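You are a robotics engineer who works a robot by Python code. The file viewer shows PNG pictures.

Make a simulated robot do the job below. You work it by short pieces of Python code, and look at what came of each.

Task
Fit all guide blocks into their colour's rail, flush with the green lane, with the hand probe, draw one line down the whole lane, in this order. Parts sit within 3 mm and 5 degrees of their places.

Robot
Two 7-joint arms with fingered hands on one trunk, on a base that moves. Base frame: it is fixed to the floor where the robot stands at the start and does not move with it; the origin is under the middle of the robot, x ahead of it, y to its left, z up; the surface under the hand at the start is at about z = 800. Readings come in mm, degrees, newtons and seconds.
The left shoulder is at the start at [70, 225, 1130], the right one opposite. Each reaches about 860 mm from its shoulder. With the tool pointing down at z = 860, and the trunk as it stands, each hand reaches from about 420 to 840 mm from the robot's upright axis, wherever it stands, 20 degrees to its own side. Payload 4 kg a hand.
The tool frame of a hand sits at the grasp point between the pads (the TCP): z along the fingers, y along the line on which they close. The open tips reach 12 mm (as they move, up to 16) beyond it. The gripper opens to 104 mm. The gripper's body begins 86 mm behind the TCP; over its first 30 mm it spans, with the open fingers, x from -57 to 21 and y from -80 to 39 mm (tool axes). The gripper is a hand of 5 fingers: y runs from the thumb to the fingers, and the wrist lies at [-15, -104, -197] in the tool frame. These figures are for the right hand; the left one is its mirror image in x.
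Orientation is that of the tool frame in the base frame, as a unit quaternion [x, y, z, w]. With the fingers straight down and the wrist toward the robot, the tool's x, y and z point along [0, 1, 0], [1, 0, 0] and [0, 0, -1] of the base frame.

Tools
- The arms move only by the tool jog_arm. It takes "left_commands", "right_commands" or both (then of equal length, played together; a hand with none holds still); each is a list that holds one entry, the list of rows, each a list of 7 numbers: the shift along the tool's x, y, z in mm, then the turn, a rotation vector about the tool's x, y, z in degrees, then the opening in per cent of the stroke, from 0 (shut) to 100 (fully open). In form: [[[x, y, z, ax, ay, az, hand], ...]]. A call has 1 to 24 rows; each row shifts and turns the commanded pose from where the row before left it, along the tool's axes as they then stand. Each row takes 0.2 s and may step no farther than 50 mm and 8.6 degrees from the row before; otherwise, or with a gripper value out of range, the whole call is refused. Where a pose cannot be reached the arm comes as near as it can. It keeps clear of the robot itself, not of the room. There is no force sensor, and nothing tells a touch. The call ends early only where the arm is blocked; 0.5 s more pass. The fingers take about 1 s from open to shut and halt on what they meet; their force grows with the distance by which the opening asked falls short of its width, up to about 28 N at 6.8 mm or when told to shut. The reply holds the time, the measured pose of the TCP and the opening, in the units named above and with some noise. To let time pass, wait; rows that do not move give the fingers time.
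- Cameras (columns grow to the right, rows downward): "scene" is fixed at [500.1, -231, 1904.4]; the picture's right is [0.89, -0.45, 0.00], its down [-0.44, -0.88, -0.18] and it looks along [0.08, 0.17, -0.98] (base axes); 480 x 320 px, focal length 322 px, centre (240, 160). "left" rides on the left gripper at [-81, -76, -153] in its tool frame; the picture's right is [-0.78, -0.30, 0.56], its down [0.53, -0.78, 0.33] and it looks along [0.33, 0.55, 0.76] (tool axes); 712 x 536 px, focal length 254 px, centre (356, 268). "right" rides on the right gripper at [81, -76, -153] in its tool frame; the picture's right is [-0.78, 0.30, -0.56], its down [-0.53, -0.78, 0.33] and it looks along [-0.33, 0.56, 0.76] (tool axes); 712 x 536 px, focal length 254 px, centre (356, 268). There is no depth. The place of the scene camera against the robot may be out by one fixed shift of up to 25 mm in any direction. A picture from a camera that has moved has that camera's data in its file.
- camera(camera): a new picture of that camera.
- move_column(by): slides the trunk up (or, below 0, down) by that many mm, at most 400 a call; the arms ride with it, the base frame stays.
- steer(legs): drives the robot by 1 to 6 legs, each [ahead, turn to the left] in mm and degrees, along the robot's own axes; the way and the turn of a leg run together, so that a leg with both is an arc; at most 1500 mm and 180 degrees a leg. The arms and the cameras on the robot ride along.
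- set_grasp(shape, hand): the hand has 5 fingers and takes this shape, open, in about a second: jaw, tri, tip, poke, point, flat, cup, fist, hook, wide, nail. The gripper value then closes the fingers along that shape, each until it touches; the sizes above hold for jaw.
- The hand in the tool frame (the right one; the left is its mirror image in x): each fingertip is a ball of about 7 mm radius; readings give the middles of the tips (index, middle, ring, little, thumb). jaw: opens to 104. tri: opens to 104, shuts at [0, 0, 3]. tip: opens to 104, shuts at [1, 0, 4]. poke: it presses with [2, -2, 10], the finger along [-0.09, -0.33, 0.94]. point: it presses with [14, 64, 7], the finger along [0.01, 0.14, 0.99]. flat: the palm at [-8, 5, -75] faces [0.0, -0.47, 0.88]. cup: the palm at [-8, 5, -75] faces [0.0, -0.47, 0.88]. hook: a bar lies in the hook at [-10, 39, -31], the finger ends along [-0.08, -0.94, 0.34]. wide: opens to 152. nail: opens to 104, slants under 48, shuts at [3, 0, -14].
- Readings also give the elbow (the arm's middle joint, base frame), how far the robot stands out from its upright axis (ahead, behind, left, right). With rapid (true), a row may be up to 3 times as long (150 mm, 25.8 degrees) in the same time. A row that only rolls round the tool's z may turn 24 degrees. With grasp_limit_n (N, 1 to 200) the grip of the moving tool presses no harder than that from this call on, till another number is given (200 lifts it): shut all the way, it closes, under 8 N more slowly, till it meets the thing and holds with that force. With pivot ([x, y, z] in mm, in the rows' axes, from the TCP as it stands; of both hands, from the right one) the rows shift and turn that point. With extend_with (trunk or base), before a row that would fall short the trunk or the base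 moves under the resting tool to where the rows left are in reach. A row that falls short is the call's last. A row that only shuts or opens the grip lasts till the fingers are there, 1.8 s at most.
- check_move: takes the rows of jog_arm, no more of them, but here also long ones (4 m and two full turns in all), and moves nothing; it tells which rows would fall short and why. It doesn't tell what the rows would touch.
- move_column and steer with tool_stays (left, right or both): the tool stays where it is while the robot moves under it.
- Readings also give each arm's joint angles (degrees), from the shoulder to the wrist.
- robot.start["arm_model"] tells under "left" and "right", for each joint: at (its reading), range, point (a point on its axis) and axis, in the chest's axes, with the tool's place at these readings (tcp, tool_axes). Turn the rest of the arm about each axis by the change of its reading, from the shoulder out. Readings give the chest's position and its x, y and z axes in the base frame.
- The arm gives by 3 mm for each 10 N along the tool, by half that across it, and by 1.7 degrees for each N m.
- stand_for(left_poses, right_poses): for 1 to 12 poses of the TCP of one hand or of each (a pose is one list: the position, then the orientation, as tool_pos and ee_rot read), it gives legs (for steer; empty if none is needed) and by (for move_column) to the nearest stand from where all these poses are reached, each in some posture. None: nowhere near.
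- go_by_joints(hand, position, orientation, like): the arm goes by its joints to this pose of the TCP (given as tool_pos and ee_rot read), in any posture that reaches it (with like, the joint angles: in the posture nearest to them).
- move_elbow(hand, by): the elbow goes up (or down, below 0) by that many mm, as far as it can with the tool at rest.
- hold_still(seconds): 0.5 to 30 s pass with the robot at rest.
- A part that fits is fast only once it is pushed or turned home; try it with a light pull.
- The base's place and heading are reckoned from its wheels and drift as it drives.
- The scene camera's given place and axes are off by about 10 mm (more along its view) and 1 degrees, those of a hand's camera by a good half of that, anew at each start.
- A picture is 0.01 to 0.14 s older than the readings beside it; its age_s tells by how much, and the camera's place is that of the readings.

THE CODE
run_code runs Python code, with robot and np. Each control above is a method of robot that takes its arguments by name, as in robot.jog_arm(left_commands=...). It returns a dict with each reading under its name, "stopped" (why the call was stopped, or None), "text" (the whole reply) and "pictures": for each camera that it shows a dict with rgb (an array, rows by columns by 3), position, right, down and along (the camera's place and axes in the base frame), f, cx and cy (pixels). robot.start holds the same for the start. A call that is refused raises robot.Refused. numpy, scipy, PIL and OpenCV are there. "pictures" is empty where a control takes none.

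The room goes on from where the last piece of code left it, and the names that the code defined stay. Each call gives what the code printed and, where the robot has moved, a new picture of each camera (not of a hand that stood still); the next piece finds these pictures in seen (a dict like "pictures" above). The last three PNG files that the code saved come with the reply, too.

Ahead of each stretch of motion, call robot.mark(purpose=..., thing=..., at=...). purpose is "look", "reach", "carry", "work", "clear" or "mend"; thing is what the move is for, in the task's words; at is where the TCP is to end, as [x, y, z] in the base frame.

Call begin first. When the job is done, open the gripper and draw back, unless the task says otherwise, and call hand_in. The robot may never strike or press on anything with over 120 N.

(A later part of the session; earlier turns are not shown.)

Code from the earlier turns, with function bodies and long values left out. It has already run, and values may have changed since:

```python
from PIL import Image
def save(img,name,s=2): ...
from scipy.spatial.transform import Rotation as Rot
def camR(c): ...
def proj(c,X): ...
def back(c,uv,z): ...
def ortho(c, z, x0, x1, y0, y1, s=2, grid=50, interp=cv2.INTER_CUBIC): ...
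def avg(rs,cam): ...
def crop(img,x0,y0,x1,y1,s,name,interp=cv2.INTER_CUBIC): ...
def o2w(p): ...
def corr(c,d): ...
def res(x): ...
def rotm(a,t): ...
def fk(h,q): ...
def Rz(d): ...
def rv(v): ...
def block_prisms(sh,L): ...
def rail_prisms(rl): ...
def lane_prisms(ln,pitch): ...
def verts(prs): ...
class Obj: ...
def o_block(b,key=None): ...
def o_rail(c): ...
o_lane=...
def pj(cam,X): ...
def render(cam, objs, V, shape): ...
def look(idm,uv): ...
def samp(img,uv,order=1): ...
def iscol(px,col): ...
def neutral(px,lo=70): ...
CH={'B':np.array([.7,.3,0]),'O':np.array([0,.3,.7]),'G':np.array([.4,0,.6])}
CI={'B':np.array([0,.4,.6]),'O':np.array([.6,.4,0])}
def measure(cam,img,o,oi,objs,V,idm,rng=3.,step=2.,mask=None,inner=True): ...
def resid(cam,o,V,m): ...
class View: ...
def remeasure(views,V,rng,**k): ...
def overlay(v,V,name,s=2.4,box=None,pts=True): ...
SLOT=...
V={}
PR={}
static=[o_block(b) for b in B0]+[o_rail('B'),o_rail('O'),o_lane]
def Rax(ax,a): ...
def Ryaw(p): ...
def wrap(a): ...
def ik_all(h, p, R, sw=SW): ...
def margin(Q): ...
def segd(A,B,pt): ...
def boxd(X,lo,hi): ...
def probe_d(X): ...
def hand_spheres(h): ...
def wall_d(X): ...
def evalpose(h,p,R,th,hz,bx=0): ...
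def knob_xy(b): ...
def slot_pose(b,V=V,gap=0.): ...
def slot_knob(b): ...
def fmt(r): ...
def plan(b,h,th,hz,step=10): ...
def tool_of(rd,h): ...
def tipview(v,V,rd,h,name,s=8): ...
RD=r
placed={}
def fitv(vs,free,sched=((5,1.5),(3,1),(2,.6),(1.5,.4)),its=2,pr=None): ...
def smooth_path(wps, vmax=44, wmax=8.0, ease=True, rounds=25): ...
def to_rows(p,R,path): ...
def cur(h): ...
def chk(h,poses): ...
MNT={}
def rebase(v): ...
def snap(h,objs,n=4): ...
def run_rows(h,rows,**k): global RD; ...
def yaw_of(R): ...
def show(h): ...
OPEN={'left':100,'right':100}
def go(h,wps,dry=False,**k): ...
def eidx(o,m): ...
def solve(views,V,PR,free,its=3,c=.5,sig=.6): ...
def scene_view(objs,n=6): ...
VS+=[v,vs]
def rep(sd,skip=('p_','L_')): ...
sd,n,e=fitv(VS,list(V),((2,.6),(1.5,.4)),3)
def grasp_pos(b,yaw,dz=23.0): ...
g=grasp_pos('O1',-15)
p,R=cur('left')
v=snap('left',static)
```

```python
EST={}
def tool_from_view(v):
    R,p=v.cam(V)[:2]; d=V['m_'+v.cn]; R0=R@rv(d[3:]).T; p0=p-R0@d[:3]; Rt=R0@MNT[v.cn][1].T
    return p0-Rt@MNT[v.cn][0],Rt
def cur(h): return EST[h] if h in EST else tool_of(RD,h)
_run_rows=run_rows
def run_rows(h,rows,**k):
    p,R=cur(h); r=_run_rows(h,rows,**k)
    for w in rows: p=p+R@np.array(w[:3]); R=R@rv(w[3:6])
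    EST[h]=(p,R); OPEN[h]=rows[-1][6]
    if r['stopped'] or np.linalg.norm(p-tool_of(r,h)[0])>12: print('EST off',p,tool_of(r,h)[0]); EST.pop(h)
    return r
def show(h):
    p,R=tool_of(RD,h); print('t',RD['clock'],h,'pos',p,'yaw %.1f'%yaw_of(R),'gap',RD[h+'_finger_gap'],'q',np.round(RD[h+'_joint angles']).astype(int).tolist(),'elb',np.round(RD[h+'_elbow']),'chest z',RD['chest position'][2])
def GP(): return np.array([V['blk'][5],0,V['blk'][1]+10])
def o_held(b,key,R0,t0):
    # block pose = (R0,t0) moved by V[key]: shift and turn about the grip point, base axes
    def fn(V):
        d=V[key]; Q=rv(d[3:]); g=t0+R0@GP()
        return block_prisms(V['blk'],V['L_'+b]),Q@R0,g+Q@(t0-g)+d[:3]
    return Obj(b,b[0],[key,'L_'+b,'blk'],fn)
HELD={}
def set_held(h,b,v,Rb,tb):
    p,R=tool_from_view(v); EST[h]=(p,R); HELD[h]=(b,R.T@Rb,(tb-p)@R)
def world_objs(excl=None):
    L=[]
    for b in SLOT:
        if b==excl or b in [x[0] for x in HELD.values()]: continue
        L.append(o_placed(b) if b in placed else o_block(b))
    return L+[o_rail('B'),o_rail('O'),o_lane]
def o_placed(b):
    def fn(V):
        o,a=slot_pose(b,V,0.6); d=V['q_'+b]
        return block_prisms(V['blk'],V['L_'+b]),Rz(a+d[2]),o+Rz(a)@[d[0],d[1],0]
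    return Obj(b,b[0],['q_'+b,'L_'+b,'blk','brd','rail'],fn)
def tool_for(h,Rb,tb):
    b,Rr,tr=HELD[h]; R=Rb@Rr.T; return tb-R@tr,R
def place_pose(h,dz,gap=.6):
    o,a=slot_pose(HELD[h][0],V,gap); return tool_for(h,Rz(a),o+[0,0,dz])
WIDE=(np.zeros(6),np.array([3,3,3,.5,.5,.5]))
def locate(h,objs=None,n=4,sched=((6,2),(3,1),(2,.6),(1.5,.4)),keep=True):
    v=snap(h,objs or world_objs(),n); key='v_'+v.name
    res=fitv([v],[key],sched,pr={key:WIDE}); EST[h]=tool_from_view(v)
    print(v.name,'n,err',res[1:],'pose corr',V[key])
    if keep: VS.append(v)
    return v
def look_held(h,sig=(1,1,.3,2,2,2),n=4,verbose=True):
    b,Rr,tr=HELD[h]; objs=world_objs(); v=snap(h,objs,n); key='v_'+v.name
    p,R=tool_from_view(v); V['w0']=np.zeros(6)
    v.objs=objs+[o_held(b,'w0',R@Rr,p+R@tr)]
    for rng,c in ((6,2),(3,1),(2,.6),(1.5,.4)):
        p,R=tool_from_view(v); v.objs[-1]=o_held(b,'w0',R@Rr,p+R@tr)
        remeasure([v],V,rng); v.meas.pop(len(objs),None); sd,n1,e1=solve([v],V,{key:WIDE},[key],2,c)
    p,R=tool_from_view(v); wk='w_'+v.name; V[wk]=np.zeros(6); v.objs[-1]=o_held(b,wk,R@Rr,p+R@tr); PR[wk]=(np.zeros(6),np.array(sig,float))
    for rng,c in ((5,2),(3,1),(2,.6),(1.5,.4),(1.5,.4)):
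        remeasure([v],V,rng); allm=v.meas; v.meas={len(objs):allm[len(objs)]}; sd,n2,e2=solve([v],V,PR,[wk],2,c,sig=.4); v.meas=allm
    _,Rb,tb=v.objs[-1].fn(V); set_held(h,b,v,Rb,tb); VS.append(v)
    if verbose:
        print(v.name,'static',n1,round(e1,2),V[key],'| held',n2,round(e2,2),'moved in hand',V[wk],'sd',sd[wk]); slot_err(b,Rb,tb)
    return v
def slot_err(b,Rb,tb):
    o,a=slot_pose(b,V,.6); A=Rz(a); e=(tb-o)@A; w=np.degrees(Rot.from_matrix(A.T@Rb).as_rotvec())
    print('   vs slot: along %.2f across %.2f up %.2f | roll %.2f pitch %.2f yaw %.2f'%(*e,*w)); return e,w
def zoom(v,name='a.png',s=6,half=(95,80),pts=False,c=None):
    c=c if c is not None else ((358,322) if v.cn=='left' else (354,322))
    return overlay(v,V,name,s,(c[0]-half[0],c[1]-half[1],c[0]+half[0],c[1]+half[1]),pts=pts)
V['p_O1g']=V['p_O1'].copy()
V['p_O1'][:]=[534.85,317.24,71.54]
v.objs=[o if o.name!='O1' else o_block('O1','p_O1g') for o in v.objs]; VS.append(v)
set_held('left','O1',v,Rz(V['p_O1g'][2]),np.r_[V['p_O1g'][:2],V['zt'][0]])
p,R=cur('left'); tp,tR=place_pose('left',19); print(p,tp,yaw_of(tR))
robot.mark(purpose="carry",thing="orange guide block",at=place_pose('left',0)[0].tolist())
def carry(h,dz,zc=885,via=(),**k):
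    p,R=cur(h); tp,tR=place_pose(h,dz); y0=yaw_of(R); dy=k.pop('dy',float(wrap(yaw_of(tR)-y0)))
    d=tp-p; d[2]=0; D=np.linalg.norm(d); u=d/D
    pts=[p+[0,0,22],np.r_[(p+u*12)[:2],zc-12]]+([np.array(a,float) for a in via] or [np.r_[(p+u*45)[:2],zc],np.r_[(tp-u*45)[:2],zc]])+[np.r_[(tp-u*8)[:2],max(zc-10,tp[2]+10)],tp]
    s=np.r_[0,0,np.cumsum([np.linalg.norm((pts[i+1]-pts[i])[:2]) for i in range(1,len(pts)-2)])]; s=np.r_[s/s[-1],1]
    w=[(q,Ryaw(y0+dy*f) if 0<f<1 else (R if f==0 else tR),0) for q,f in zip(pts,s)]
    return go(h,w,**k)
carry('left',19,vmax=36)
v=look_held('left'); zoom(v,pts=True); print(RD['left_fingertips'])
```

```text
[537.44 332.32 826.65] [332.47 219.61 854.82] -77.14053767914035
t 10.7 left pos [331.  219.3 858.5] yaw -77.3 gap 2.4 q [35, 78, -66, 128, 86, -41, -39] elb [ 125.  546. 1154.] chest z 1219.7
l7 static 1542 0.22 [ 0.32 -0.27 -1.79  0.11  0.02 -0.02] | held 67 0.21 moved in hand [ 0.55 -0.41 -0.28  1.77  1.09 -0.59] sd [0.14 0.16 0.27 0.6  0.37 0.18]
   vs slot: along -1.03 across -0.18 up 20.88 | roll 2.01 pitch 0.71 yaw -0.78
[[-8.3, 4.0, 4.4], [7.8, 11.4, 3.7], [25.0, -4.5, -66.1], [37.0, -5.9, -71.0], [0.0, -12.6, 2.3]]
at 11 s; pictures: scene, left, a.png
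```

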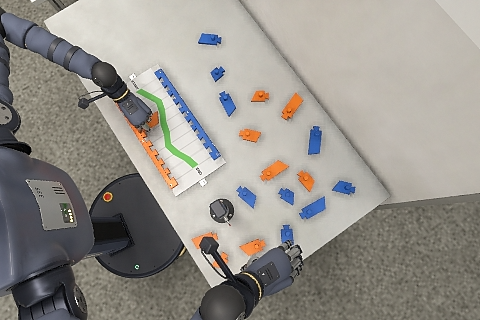

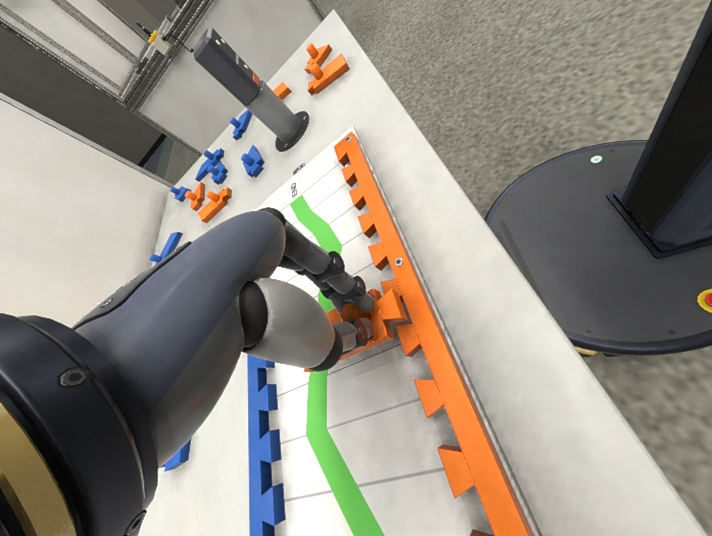

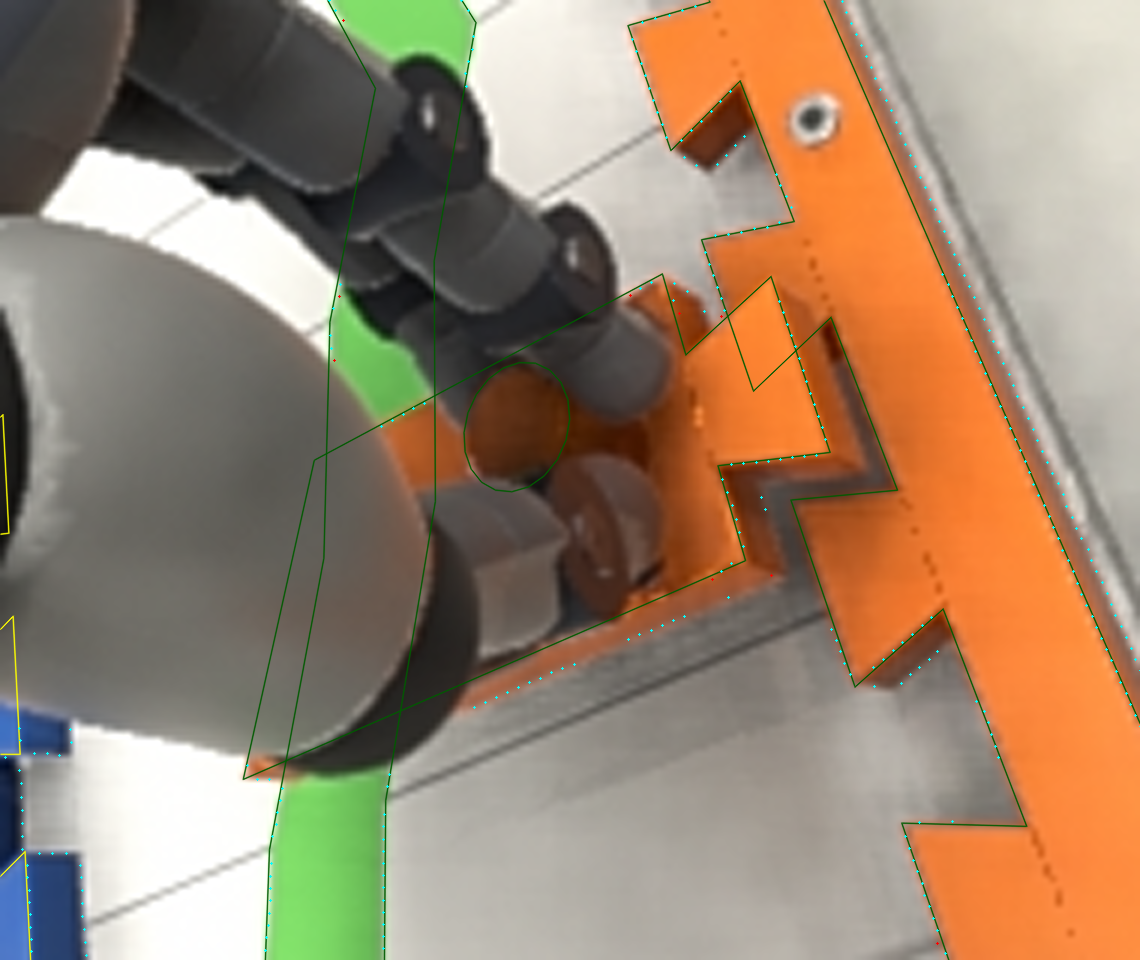

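```python
def iscol2(px,col):
    r,g,b=px[...,0],px[...,1],px[...,2]
    if col=='B': return (b>1.45*r+6)&(b>1.15*g)
    return (r>2.2*b+6)&(r>1.25*g)
def measure_h(v,oi,V,idm,rng,step=1.25):
    # all visible edges of a held block, whatever lies behind them
    o=v.objs[oi]; cam=v.cam(V); img=v.img
    prs,R,t=o.fn(V); X=verts(prs)@R.T+t; U=pj(cam,X); cl=(cam[1]-t)@R
    poly=prs[0][0]; n=len(poly); d=np.roll(poly,-1,0)-poly; ff=((cl[:2]-poly)*np.stack([d[:,1],-d[:,0]],1)).sum(1)>0; E=[]
    for i in range(n):
        j=(i+1)%n
        if ff[i]: E+=[(i,j,0),(n+i,n+j,1)]
        else: E.append((n+i,n+j,0))
        if ff[i]!=ff[j]: E.append((j,n+j,0) if ff[i] else (n+j,j,0))
    I=[];J=[];Tt=[];K=[];N=[]
    for i,j,k in E:
        d=U[j]-U[i]; l=np.linalg.norm(d)
        if l<3.5: continue
        m=max(1,int((l-2.6)/step)); ts=(1.3+(np.arange(m)+.5)*(l-2.6)/m)/l
        for tt in ts: I.append(i);J.append(j);Tt.append(tt);K.append(k);N.append([-d[1]/l,d[0]/l])
    I,J,Tt,K,N=map(np.array,(I,J,Tt,K,N)); uv=pj(cam,X[I]*(1-Tt[:,None])+X[J]*Tt[:,None]); me=(oi+1)*100
    i1,i2,o1,o2=[look(idm,uv+a*N) for a in (-.7,-2.2,.7,2.2)]
    ok=np.where(K==0,(i1//100==oi+1)&(i1==i2)&(o1//100!=oi+1)&(o1==o2),(i1==me+2)&(i2==me+2)&(o1==me+1)&(o2==me+1))
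    I,J,Tt,K,N,uv,o1=[a[ok] for a in (I,J,Tt,K,N,uv,o1)]
    same=np.array([False]+[q.col==o.col for q in v.objs])[o1//100]
    ds=np.arange(-rng-2.25,rng+2.26,.25); tg=np.stack([N[:,1],-N[:,0]],1); pp=uv[:,None]+ds[None,:,None]*N[:,None]
    px=(samp(img,pp)+samp(img,pp+.5*tg[:,None])+samp(img,pp-.5*tg[:,None]))/3
    lum=px@[.3,.59,.11]; ch=px@CH[o.col]
    def grad(s): g=np.zeros_like(s); g[:,3:-3]=s[:,6:]-s[:,:-6]; return g
    gl,gc=grad(lum),grad(ch); gi=grad(px@CI[o.col]); ci=iscol2(px,o.col); mid=len(ds)//2
    pol=np.where(lum[:,mid+7:mid+11].mean(1)>lum[:,mid-10:mid-6].mean(1),1,-1)[:,None]
    dark=(~same)&(ch[:,mid+7:mid+11].mean(1)-ch[:,mid-10:mid-6].mean(1)<22)
    g=np.where(K[:,None]==1,-gi,np.where(same[:,None],gi*pol,np.where(dark[:,None],-grad(px@([1,-.3,-.7] if o.col=='O' else [-.7,-.3,1.])),gc)))
    val=np.zeros_like(ci); val[:,8:-8]=ci[:,:-16]&np.where(same[:,None],ci[:,16:],~ci[:,16:]&(px[:,16:].mean(-1)>35))
    gg=np.where(val,g,0); k=gg.argmax(1); ar=np.arange(len(k)); gm=gg[ar,k]
    good=(gm>np.where(same,9,14))&(g[ar,k]>=g[ar,np.maximum(k-1,0)])&(g[ar,k]>=g[ar,np.minimum(k+1,len(ds)-1)])
    kk=np.clip(k[:,None]+np.arange(-5,6),0,len(ds)-1); w=np.maximum(g[ar[:,None],kk]-.4*gm[:,None],0)+1e-9
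    dd=(w*ds[kk]).sum(1)/w.sum(1); K=np.where(same|dark,1,0)
    return dict(I=I[good],J=J[good],T=Tt[good],K=K[good],N=N[good],M=(uv+dd[:,None]*N)[good])
def fit_held(v,wk,sched=((4,1.5),(2.5,.8),(1.5,.5),(1.25,.35),(1.25,.35))):
    oi=len(v.objs)-1; allm=v.meas
    for rng,c in sched:
        idm=render(v.cam(V),v.objs,V,v.img.shape[:2]); m=measure_h(v,oi,V,idm,rng); v.meas={oi:m}; res=solve([v],V,PR,[wk],2,c,sig=.4)
    allm[oi]=m; v.meas=allm; return res
def bundle(views=None,sched=((2,.6),(1.5,.4)),its=2,extra=()):
    views=views or VS
    for rng,c in sched:
        remeasure(views,V,rng)
        for w in views:
            for oi,o in enumerate(w.objs):
                if o.deps[0][:2] in('w_','w0'): w.meas.pop(oi,None)
        used=set(k for w in views for oi in w.meas for k in w.objs[oi].deps)|set(k for w in views for k in w.deps+['e_'+w.cn])
        sd,n,e=solve(views,V,PR,[k for k in V if k in used],its,c)
    print('bundle',len(views),n,round(e,3)); return sd
vg=VS[-2]; vh=VS[-1]
sd=bundle(); rep(sd,('p_','L_'))
# grasp picture with the new edge finder, then the present one
def refit_grasp(vg,b):
    key='p_'+b+'g'; vg.objs=[o for o in vg.objs if o.name!=b]+[o_block(b,key)]; vg.meas={}
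    r=fit_held(vg,key); print('grasp',r[1:],V[key],r[0][key]); set_held(vg.cn,b,vg,Rz(V[key][2]),np.r_[V[key][:2],V['zt'][0]])
def refit_held(v,sig=(1,1,.3,2,2,2)):
    h=v.cn; b,Rr,tr=HELD[h]; p,R=tool_from_view(v); wk='w_'+v.name; V[wk]=np.zeros(6); v.objs[-1]=o_held(b,wk,R@Rr,p+R@tr); PR[wk]=(np.zeros(6),np.array(sig,float))
    sd,n2,e2=fit_held(v,wk); _,Rb,tb=v.objs[-1].fn(V); set_held(h,b,v,Rb,tb)
    print('   held',n2,round(e2,2),'moved in hand',V[wk],'sd',sd[wk]); return slot_err(b,Rb,tb)
refit_grasp(vg,'O1'); refit_held(vh)
a=zoom(vg,None,8,(60,60),True); b=zoom(vh,None,8,(60,60),True); Image.fromarray(np.hstack([a,b])).save('a.png')
a=crop(vg.img,298,262,418,382,8,'b.png'); b=crop(vh.img,298,262,418,382,8,'b.png'); Image.fromarray(np.hstack([a,b])).save('b.png')
```

```text
bundle 10 12562 0.145
m_scene [ -1.03  -2.24 -20.3    0.19  -0.73  -0.27] [3.71 3.72 1.39 0.18 0.18 0.09]
m_right [ 0.19 -2.2   5.93  0.49  0.89 -0.19] [0.62 0.62 1.26 0.09 0.09 0.09]
m_left [-0.66  4.33  3.18  0.47  0.33  0.09] [0.61 0.45 1.01 0.06 0.05 0.07]
zt [803.51] [1.12]
blk [38.8  10.46 14.74 23.64 13.97 15.41  7.63 18.11] [0.06 0.07 0.26 0.15 0.06 0.1  0.09 0.12]
brd [396.66 189.84   8.16 812.76] [0.47 0.41 0.08 1.11]
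rail [ 40.    74.07  11.71  16.    24.84  13.84  29.89 199.91] [0.01 0.04 0.06 0.07 0.08 0.03 0.03 0.08]
lane [-10.05  10.08  29.87  19.91  -0.08 -10.02 -30.04 -20.1   -0.09   9.98  24.05] [0.09 0.05 0.03 0.04 0.05 0.08 0.07 0.07 0.07 0.08 0.03]
v_sright [ 0.06  0.17  0.27 -0.    0.04 -0.01] [0.38 0.36 0.37 0.07 0.07 0.07]
v_sleft [-0.28  0.74 -0.58  0.04 -0.01  0.05] [0.31 0.28 0.22 0.05 0.05 0.04]
v_r1 [-0.18 -0.35 -0.4  -0.01 -0.09  0.03] [0.39 0.37 0.37 0.07 0.07 0.07]
v_l2 [ 0.49 -0.67  0.46  0.04 -0.04 -0.03] [0.31 0.28 0.22 0.05 0.05 0.04]
v_l3 [ 0.22  0.04  0.93 -0.09 -0.   -0.03] [0.26 0.23 0.22 0.05 0.04 0.04]
e_scene [ 0.07  0.22 -0.04  0.    0.  ] [0.04 0.04 0.08 0.2  0.2 ]
e_right [-0.07  0.08  0.    0.01  0.07] [0.03 0.03 0.2  0.16 0.07]
e_left [-0.13 -0.04 -0.1   0.04  0.03] [0.02 0.02 0.03 0.04 0.04]
v_l5 [-0.68  0.36  0.12 -0.   -0.03 -0.  ] [0.26 0.22 0.21 0.05 0.04 0.04]
v_l6 [ 0.12 -0.18  0.6  -0.08  0.04 -0.03] [0.26 0.22 0.21 0.05 0.04 0.04]
v_l7 [ 0.26 -0.11 -1.41  0.08 -0.01 -0.01] [0.42 0.46 0.22 0.04 0.05 0.04]
grasp (121, np.float64(0.14567882213671945)) [531.78 319.23  70.45] [0.06 0.04 0.15]
   held 154 0.27 moved in hand [ 0.59 -0.32 -0.46  1.08  0.46 -0.54] sd [0.12 0.15 0.26 0.49 0.33 0.18]
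   vs slot: along -0.82 across -0.34 up 20.57 | roll 1.23 pitch 0.16 yaw -0.61
at 11 s; pictures: a.png, b.png
```

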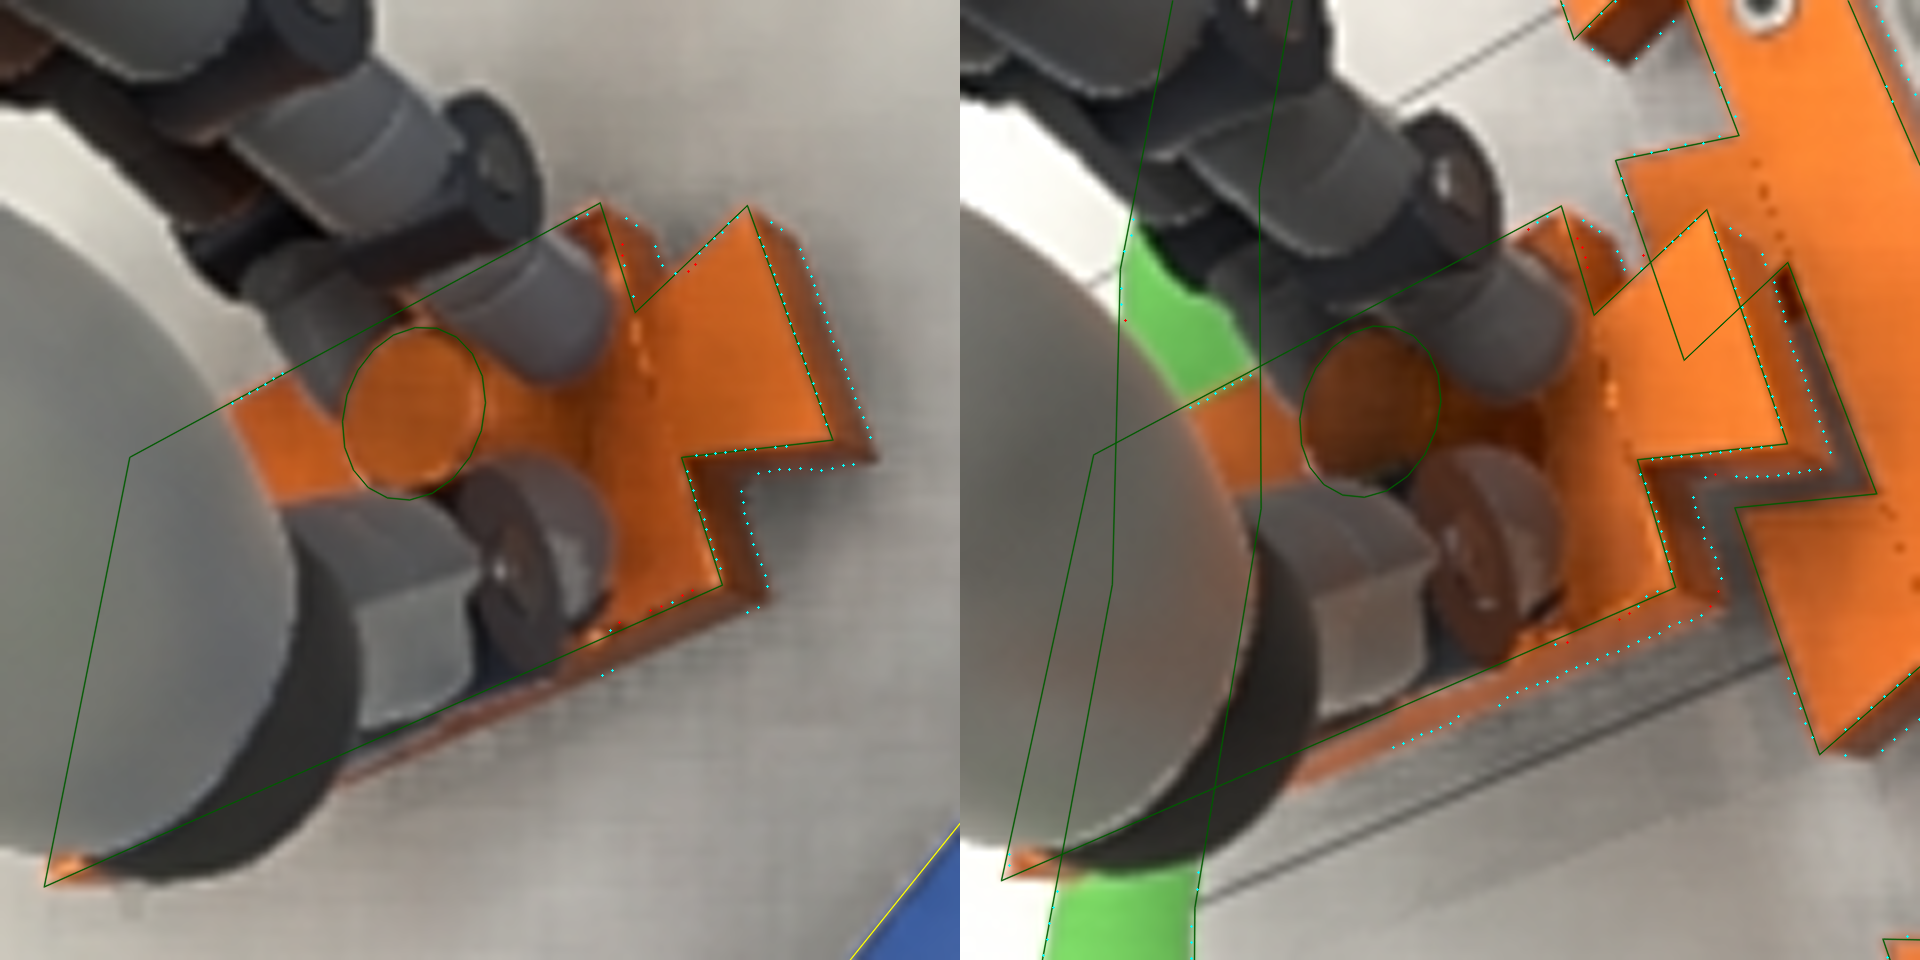

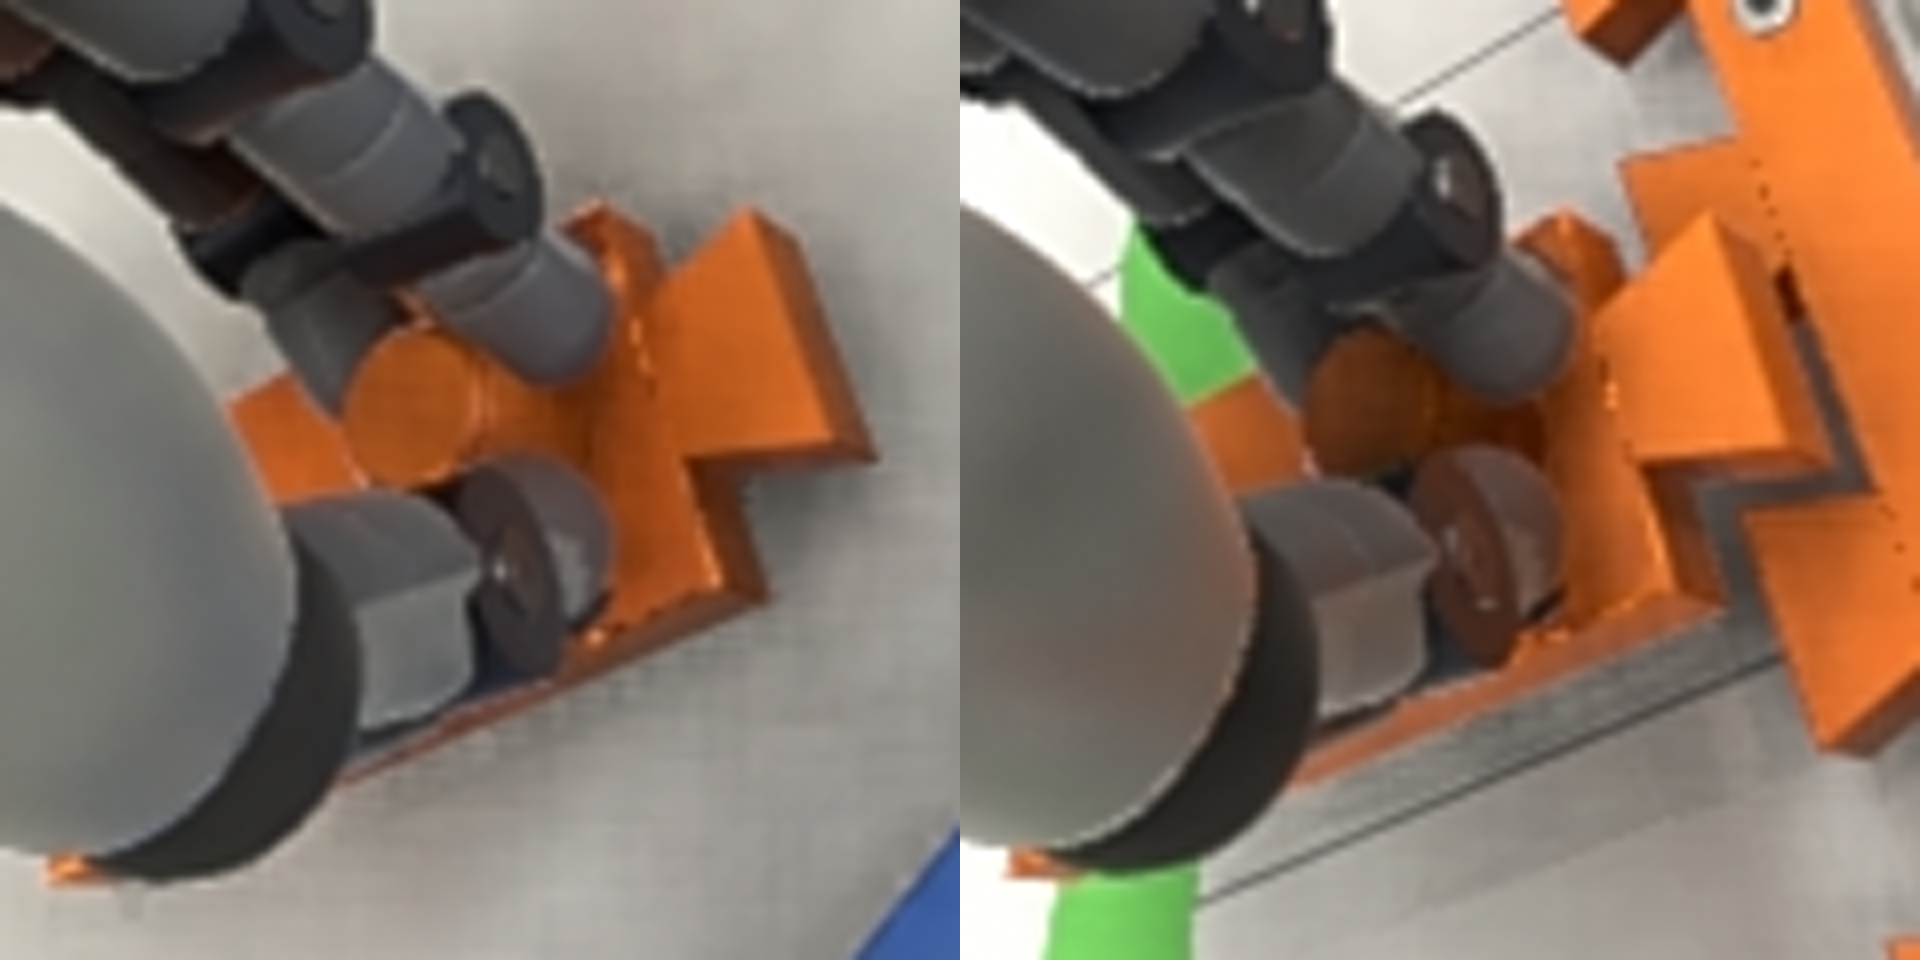

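```python
def look_held(h,sig=(1,1,.3,2,2,2),n=5):
    b,Rr,tr=HELD[h]; objs=world_objs(); v=snap(h,objs,n); key='v_'+v.name
    V['w0']=np.zeros(6); v.objs=objs+[None]
    for rng,c in ((6,2),(3,1),(2,.6),(1.5,.4)):
        p,R=tool_from_view(v); v.objs[-1]=o_held(b,'w0',R@Rr,p+R@tr)
        remeasure([v],V,rng); v.meas.pop(len(objs),None); sd,n1,e1=solve([v],V,{key:WIDE},[key],2,c)
    print(v.name,'static',n1,round(e1,2),V[key],'vs dead reckoning',tool_from_view(v)[0]-cur(h)[0]); v.err=refit_held(v,sig); VS.append(v)
    return v
def lower(h,dz,n=2,gap=.6):
    p,R=cur(h); tp,tR=place_pose(h,dz,gap); w=Rot.from_matrix(R.T@tR).as_rotvec(); path=[]
    for i in range(1,n+1):
        u=i/n; u2=min(1,i/max(1,n-1)); q=p+(tp-p)*[u2,u2,u]; path.append((q,R@Rot.from_rotvec(w*u2).as_matrix(),0))
    run_rows(h,to_rows(p,R,path)); show(h)
lower('left',12.8)
v=look_held('left'); zoom(v,'a.png',10,(60,55),True); print(RD['left_fingertips'])
```

```text
t 11.6 left pos [333.8 221.1 846.9] yaw -76.8 gap 3.8 q [33, 78, -66, 126, 87, -39, -42] elb [ 128.  543. 1153.] chest z 1219.7
l8 static 1552 0.19 [-1.07 -0.9   1.87  0.12  0.05  0.04] vs dead reckoning [ 1.15 -0.18 -0.38]
   held 192 0.21 moved in hand [-0.41 -0.33 -0.16 -1.31  0.34  6.9 ] sd [0.12 0.14 0.25 0.41 0.27 0.11]
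   vs slot: along 0.64 across -2.98 up 12.41 | roll -1.43 pitch 0.45 yaw 6.84
[[-9.7, 3.8, 4.6], [9.3, 10.4, 4.5], [25.0, -4.5, -66.1], [37.0, -5.9, -71.0], [-2.5, -12.1, 3.0]]
at 12 s; pictures: scene, left, a.png
```

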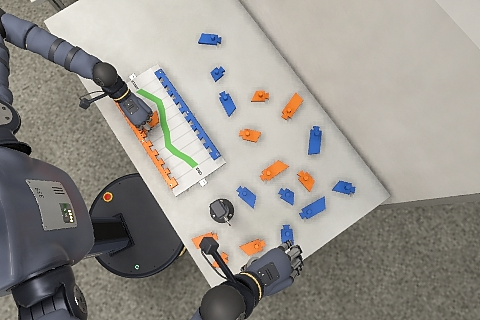

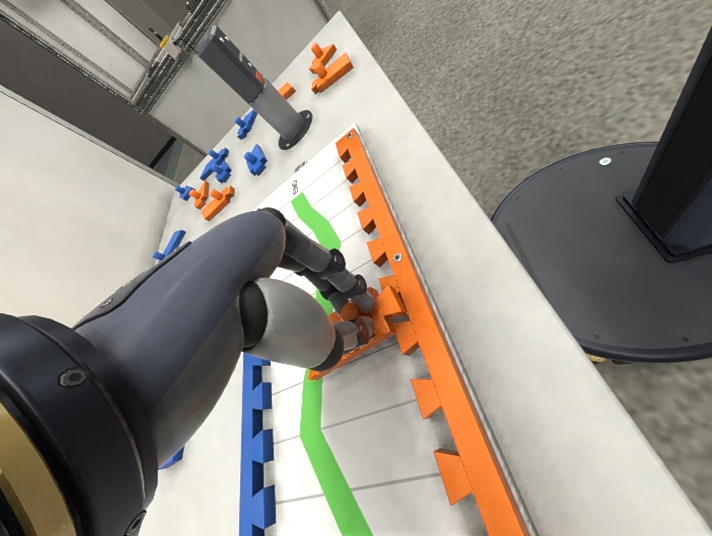

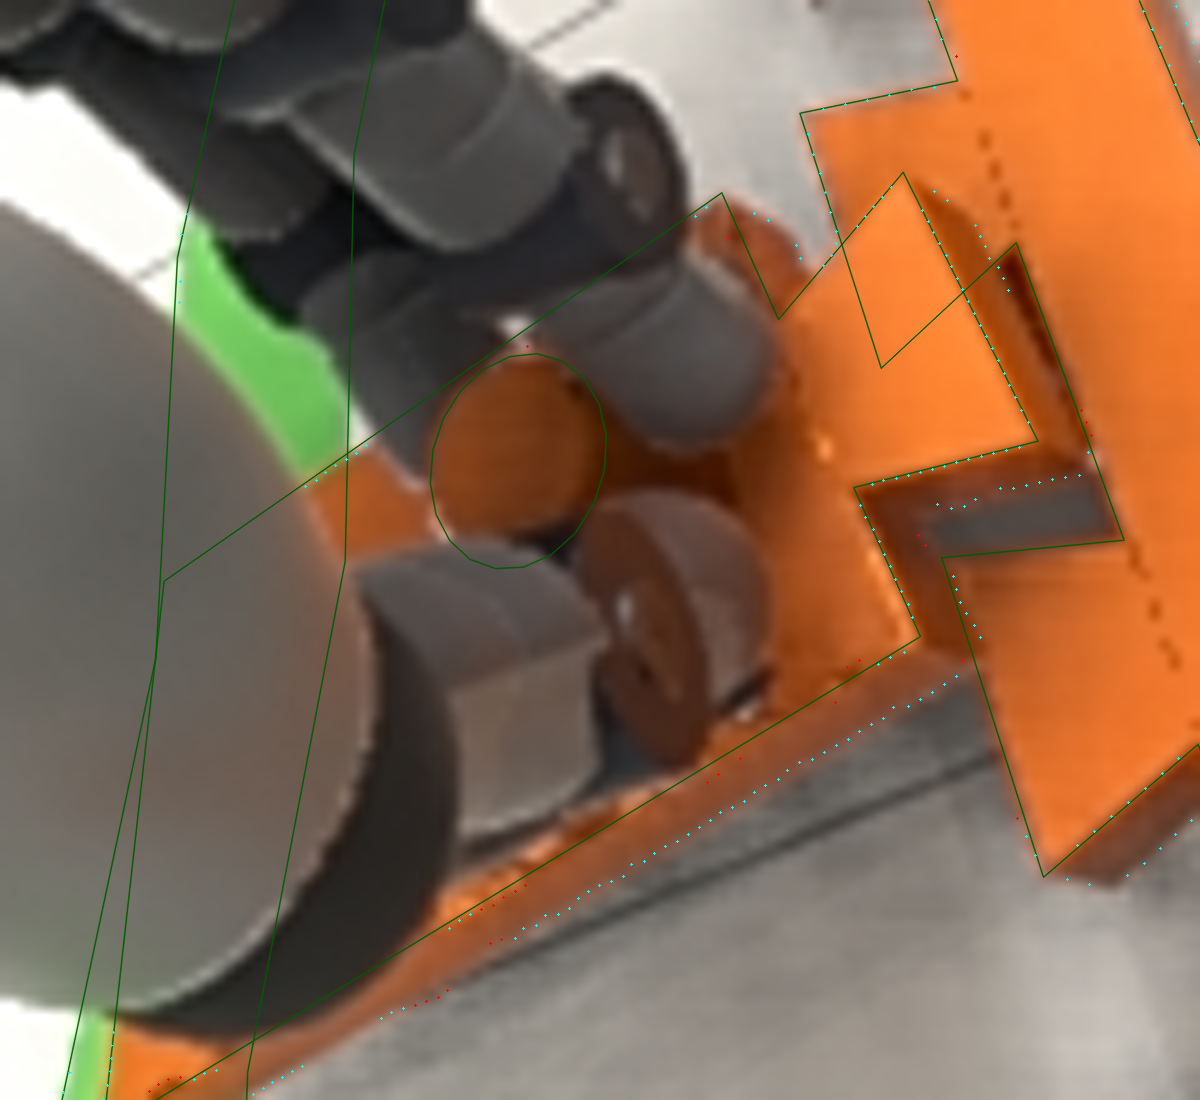

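```python
v=look_held('left',(1,1,.3,2,2,5))
RD=robot.hold_still(seconds=1.0); print(RD['left_fingertips'],RD['left_finger_gap']); show('left')
v=look_held('left',(1,1,.3,2,2,5)); zoom(v,'a.png',10,(60,55),False)
```

```text
l9 static 1557 0.19 [-1.07 -0.9   1.87  0.12  0.05  0.04] vs dead reckoning [-0. -0. -0.]
   held 193 0.2 moved in hand [ 0.05 -0.03 -0.14 -0.02 -0.12  0.06] sd [0.12 0.14 0.25 0.4  0.28 0.12]
   vs slot: along 0.73 across -3.04 up 12.24 | roll -1.47 pitch 0.34 yaw 6.90
[[-9.7, 3.8, 4.6], [9.3, 10.4, 4.5], [25.0, -4.5, -66.1], [37.0, -5.9, -71.0], [-0.3, -12.0, 3.8]] 3.6
t 12.6 left pos [333.8 221.1 847. ] yaw -76.8 gap 3.6 q [33, 78, -66, 126, 87, -39, -42] elb [ 128.  543. 1153.] chest z 1219.7
l10 static 1547 0.2 [-0.99 -0.83  1.83  0.12  0.07  0.05] vs dead reckoning [0.05 0.08 0.04]
   held 194 0.25 moved in hand [ 0.06 -0.01 -0.06 -0.32 -0.22 -0.23] sd [0.12 0.14 0.25 0.4  0.28 0.12]
   vs slot: along 0.88 across -3.06 up 12.19 | roll -1.82 pitch 0.21 yaw 6.68
at 13 s; pictures: scene, a.png
```

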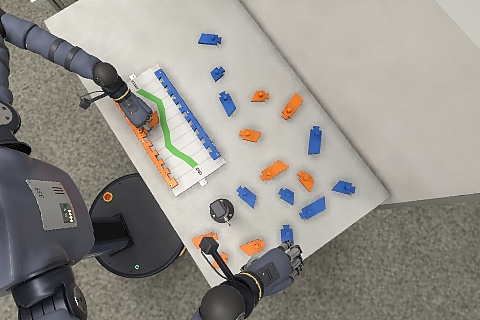

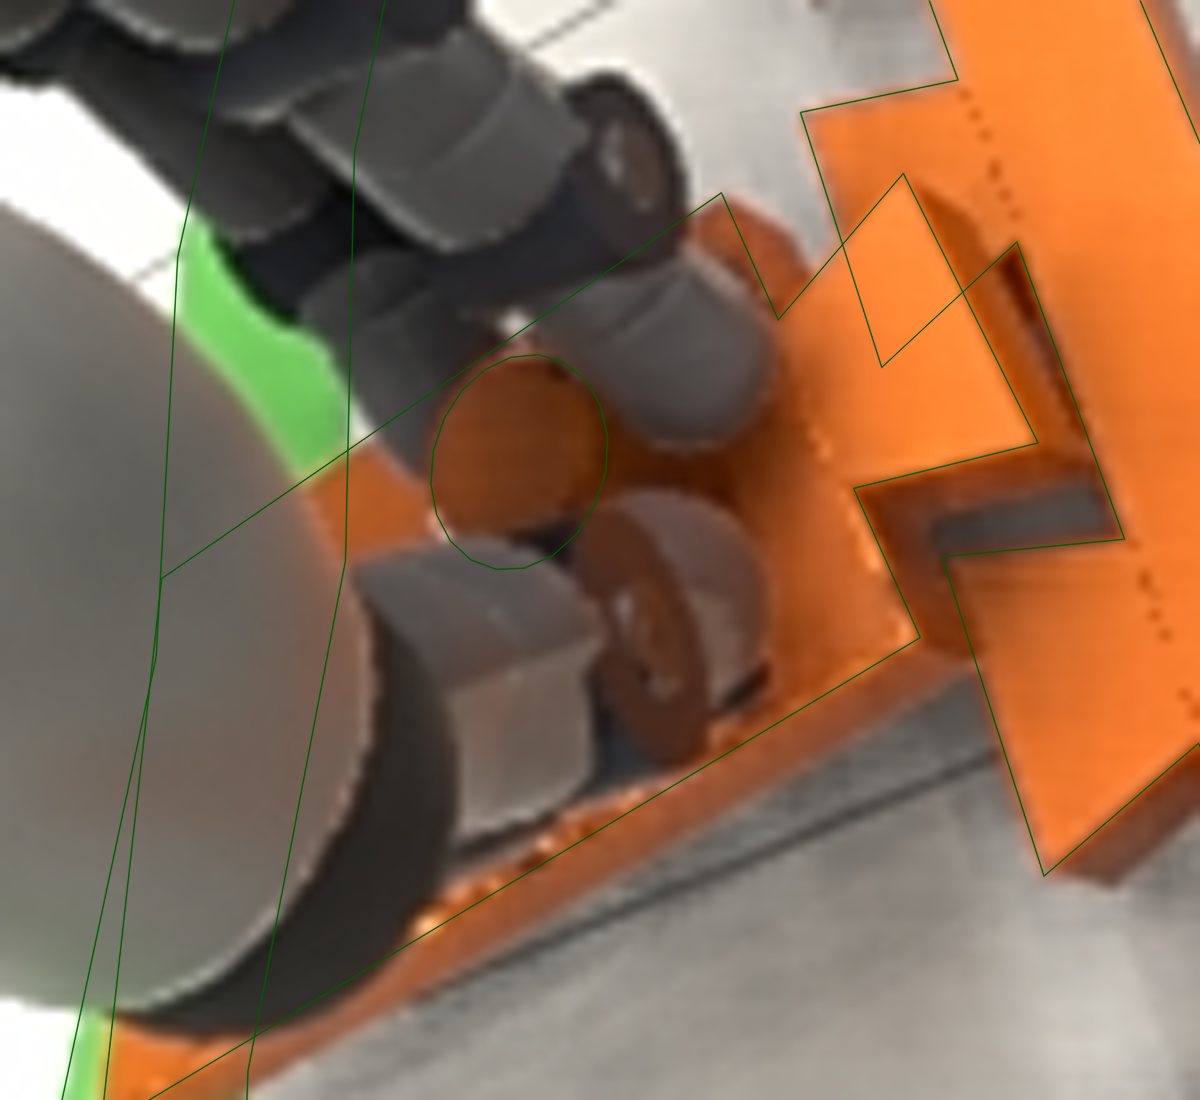

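```python
b,Rr,tr=HELD['left']
p,R=cur('left'); tp,tR=place_pose('left',13.6)
w=Rot.from_matrix(R.T@tR).as_rotvec()
run_rows('left',to_rows(p,R,[(np.r_[(p+(tp-p)*.3)[:2],tp[2]],R@Rot.from_rotvec(w*.3).as_matrix(),0),(tp,tR,0)])); show('left')
v=look_held('left',(1,1,.3,2,2,5)); zoom(v,'a.png',10,(60,55),False); print(RD['left_fingertips'])
```

```text
t 13.3 left pos [333.2 222.3 848.9] yaw -83.5 gap 3.6 q [35, 76, -66, 125, 90, -45, -48] elb [ 129.  540. 1143.] chest z 1219.7
l11 static 1509 0.2 [-0.59 -1.18  0.49  0.06 -0.02  0.04] vs dead reckoning [ 0.61  0.3  -1.03]
   held 155 0.21 moved in hand [ 0.25 -0.33 -0.28  0.65  0.19 -0.24] sd [0.12 0.16 0.26 0.53 0.31 0.14]
   vs slot: along 0.68 across 0.12 up 12.41 | roll 0.63 pitch 0.43 yaw -0.16
[[-9.7, 3.8, 4.6], [9.3, 10.4, 4.5], [25.0, -4.5, -66.1], [37.0, -5.9, -71.0], [-0.3, -12.0, 3.8]]
at 13 s; pictures: scene, left, a.png
```

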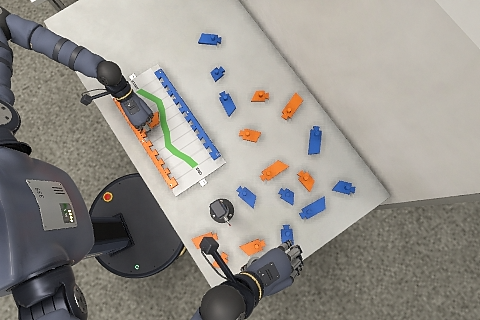

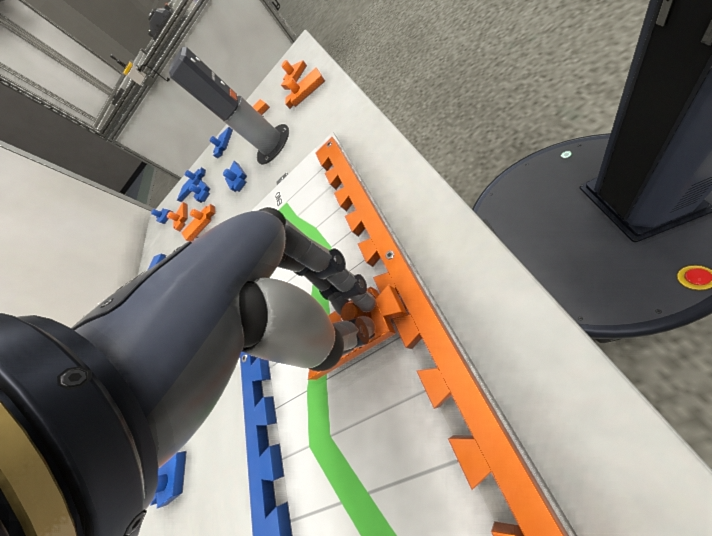

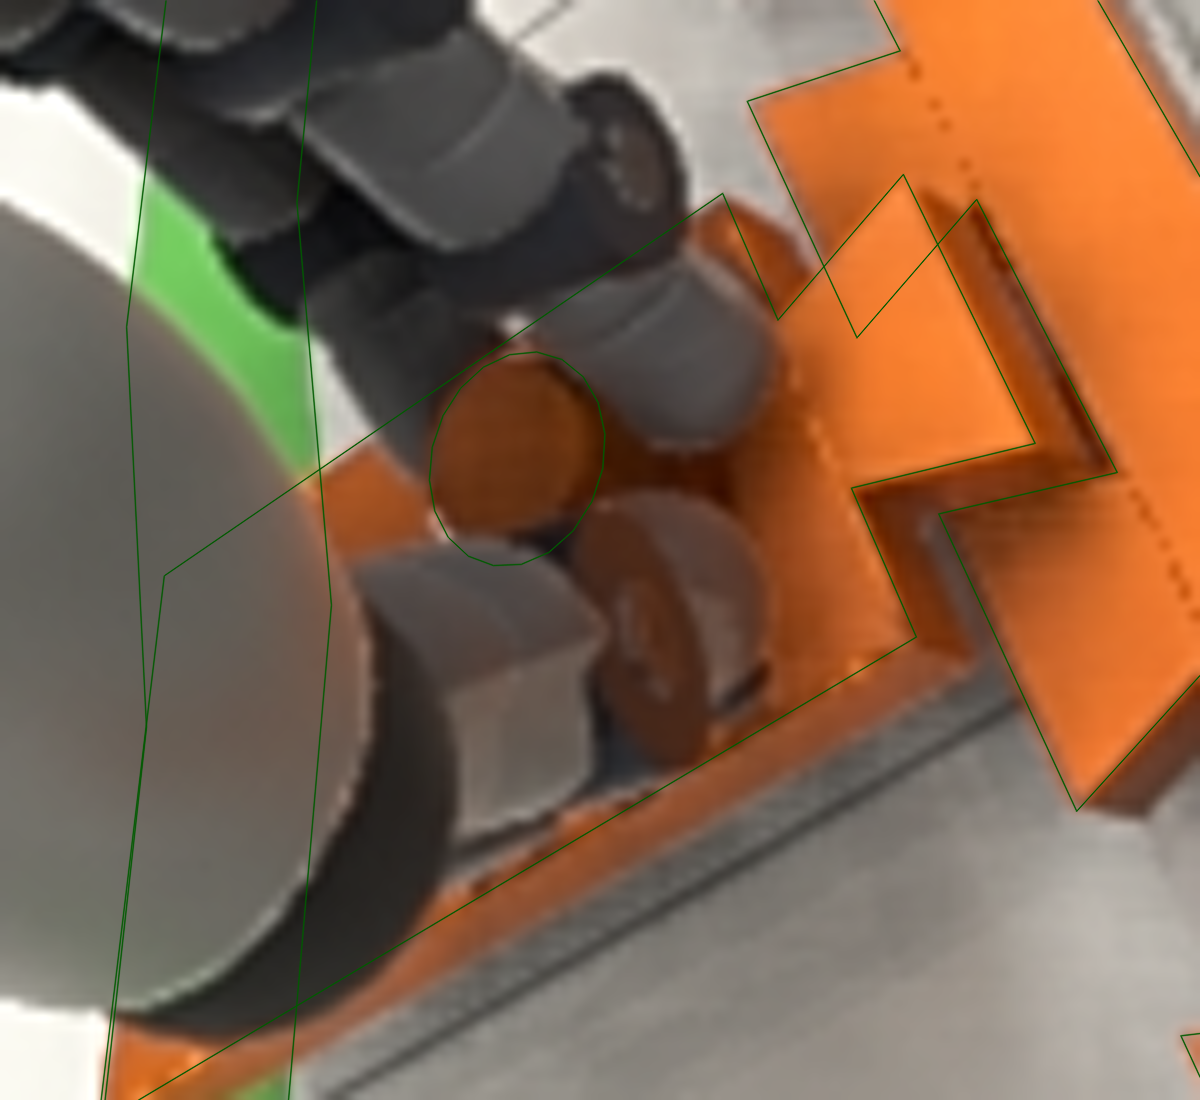

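```python
def insert(h,dz,tilt=0.,gap=.6,n=1,lat=1.):
    # first the sideways and yaw correction, then straight down
    p,R=cur(h); b,Rr,tr=HELD[h]; Rb=R@Rr; tb=p+R@tr; o,a=slot_pose(b,V,gap); A=Rz(a)
    w=Rot.from_matrix(A.T@Rb).as_rotvec(); Rb2=A@Rot.from_rotvec(w*[1-tilt,1-tilt,1-lat]).as_matrix()
    ref=np.array([-6.,0,0]); now=tb+Rb@ref; want=o+A@ref; want[:2]=now[:2]+(want[:2]-now[:2])*lat; want[2]=now[2]
    tp,tR=tool_for(h,Rb2,want-Rb2@ref); dn=o[2]+dz-now[2]
    path=[(tp,tR,0)]+[(tp+[0,0,dn*i/n],tR,0) for i in range(1,n+1)]
    run_rows(h,to_rows(p,R,path)); show(h)
insert('left',8.5,n=2)
v=look_held('left',(1,1,1,2,2,5)); zoom(v,'a.png',10,(60,55),False)
```

```text
t 14.2 left pos [333.2 222.5 847.5] yaw -83.2 gap 4.1 q [35, 76, -66, 125, 90, -45, -48] elb [ 132.  542. 1141.] chest z 1219.7
l12 static 1499 0.21 [-1.53 -1.93 -0.32  0.12 -0.   -0.02] vs dead reckoning [-0.08 -0.18  1.78]
   held 196 0.34 moved in hand [ 0.72 -0.11 -0.33  0.26  0.59  0.18] sd [0.18 0.18 0.44 0.49 0.38 0.16]
   vs slot: along 0.39 across -0.32 up 10.06 | roll 0.92 pitch 1.00 yaw 0.11
at 14 s; pictures: scene, a.png
```

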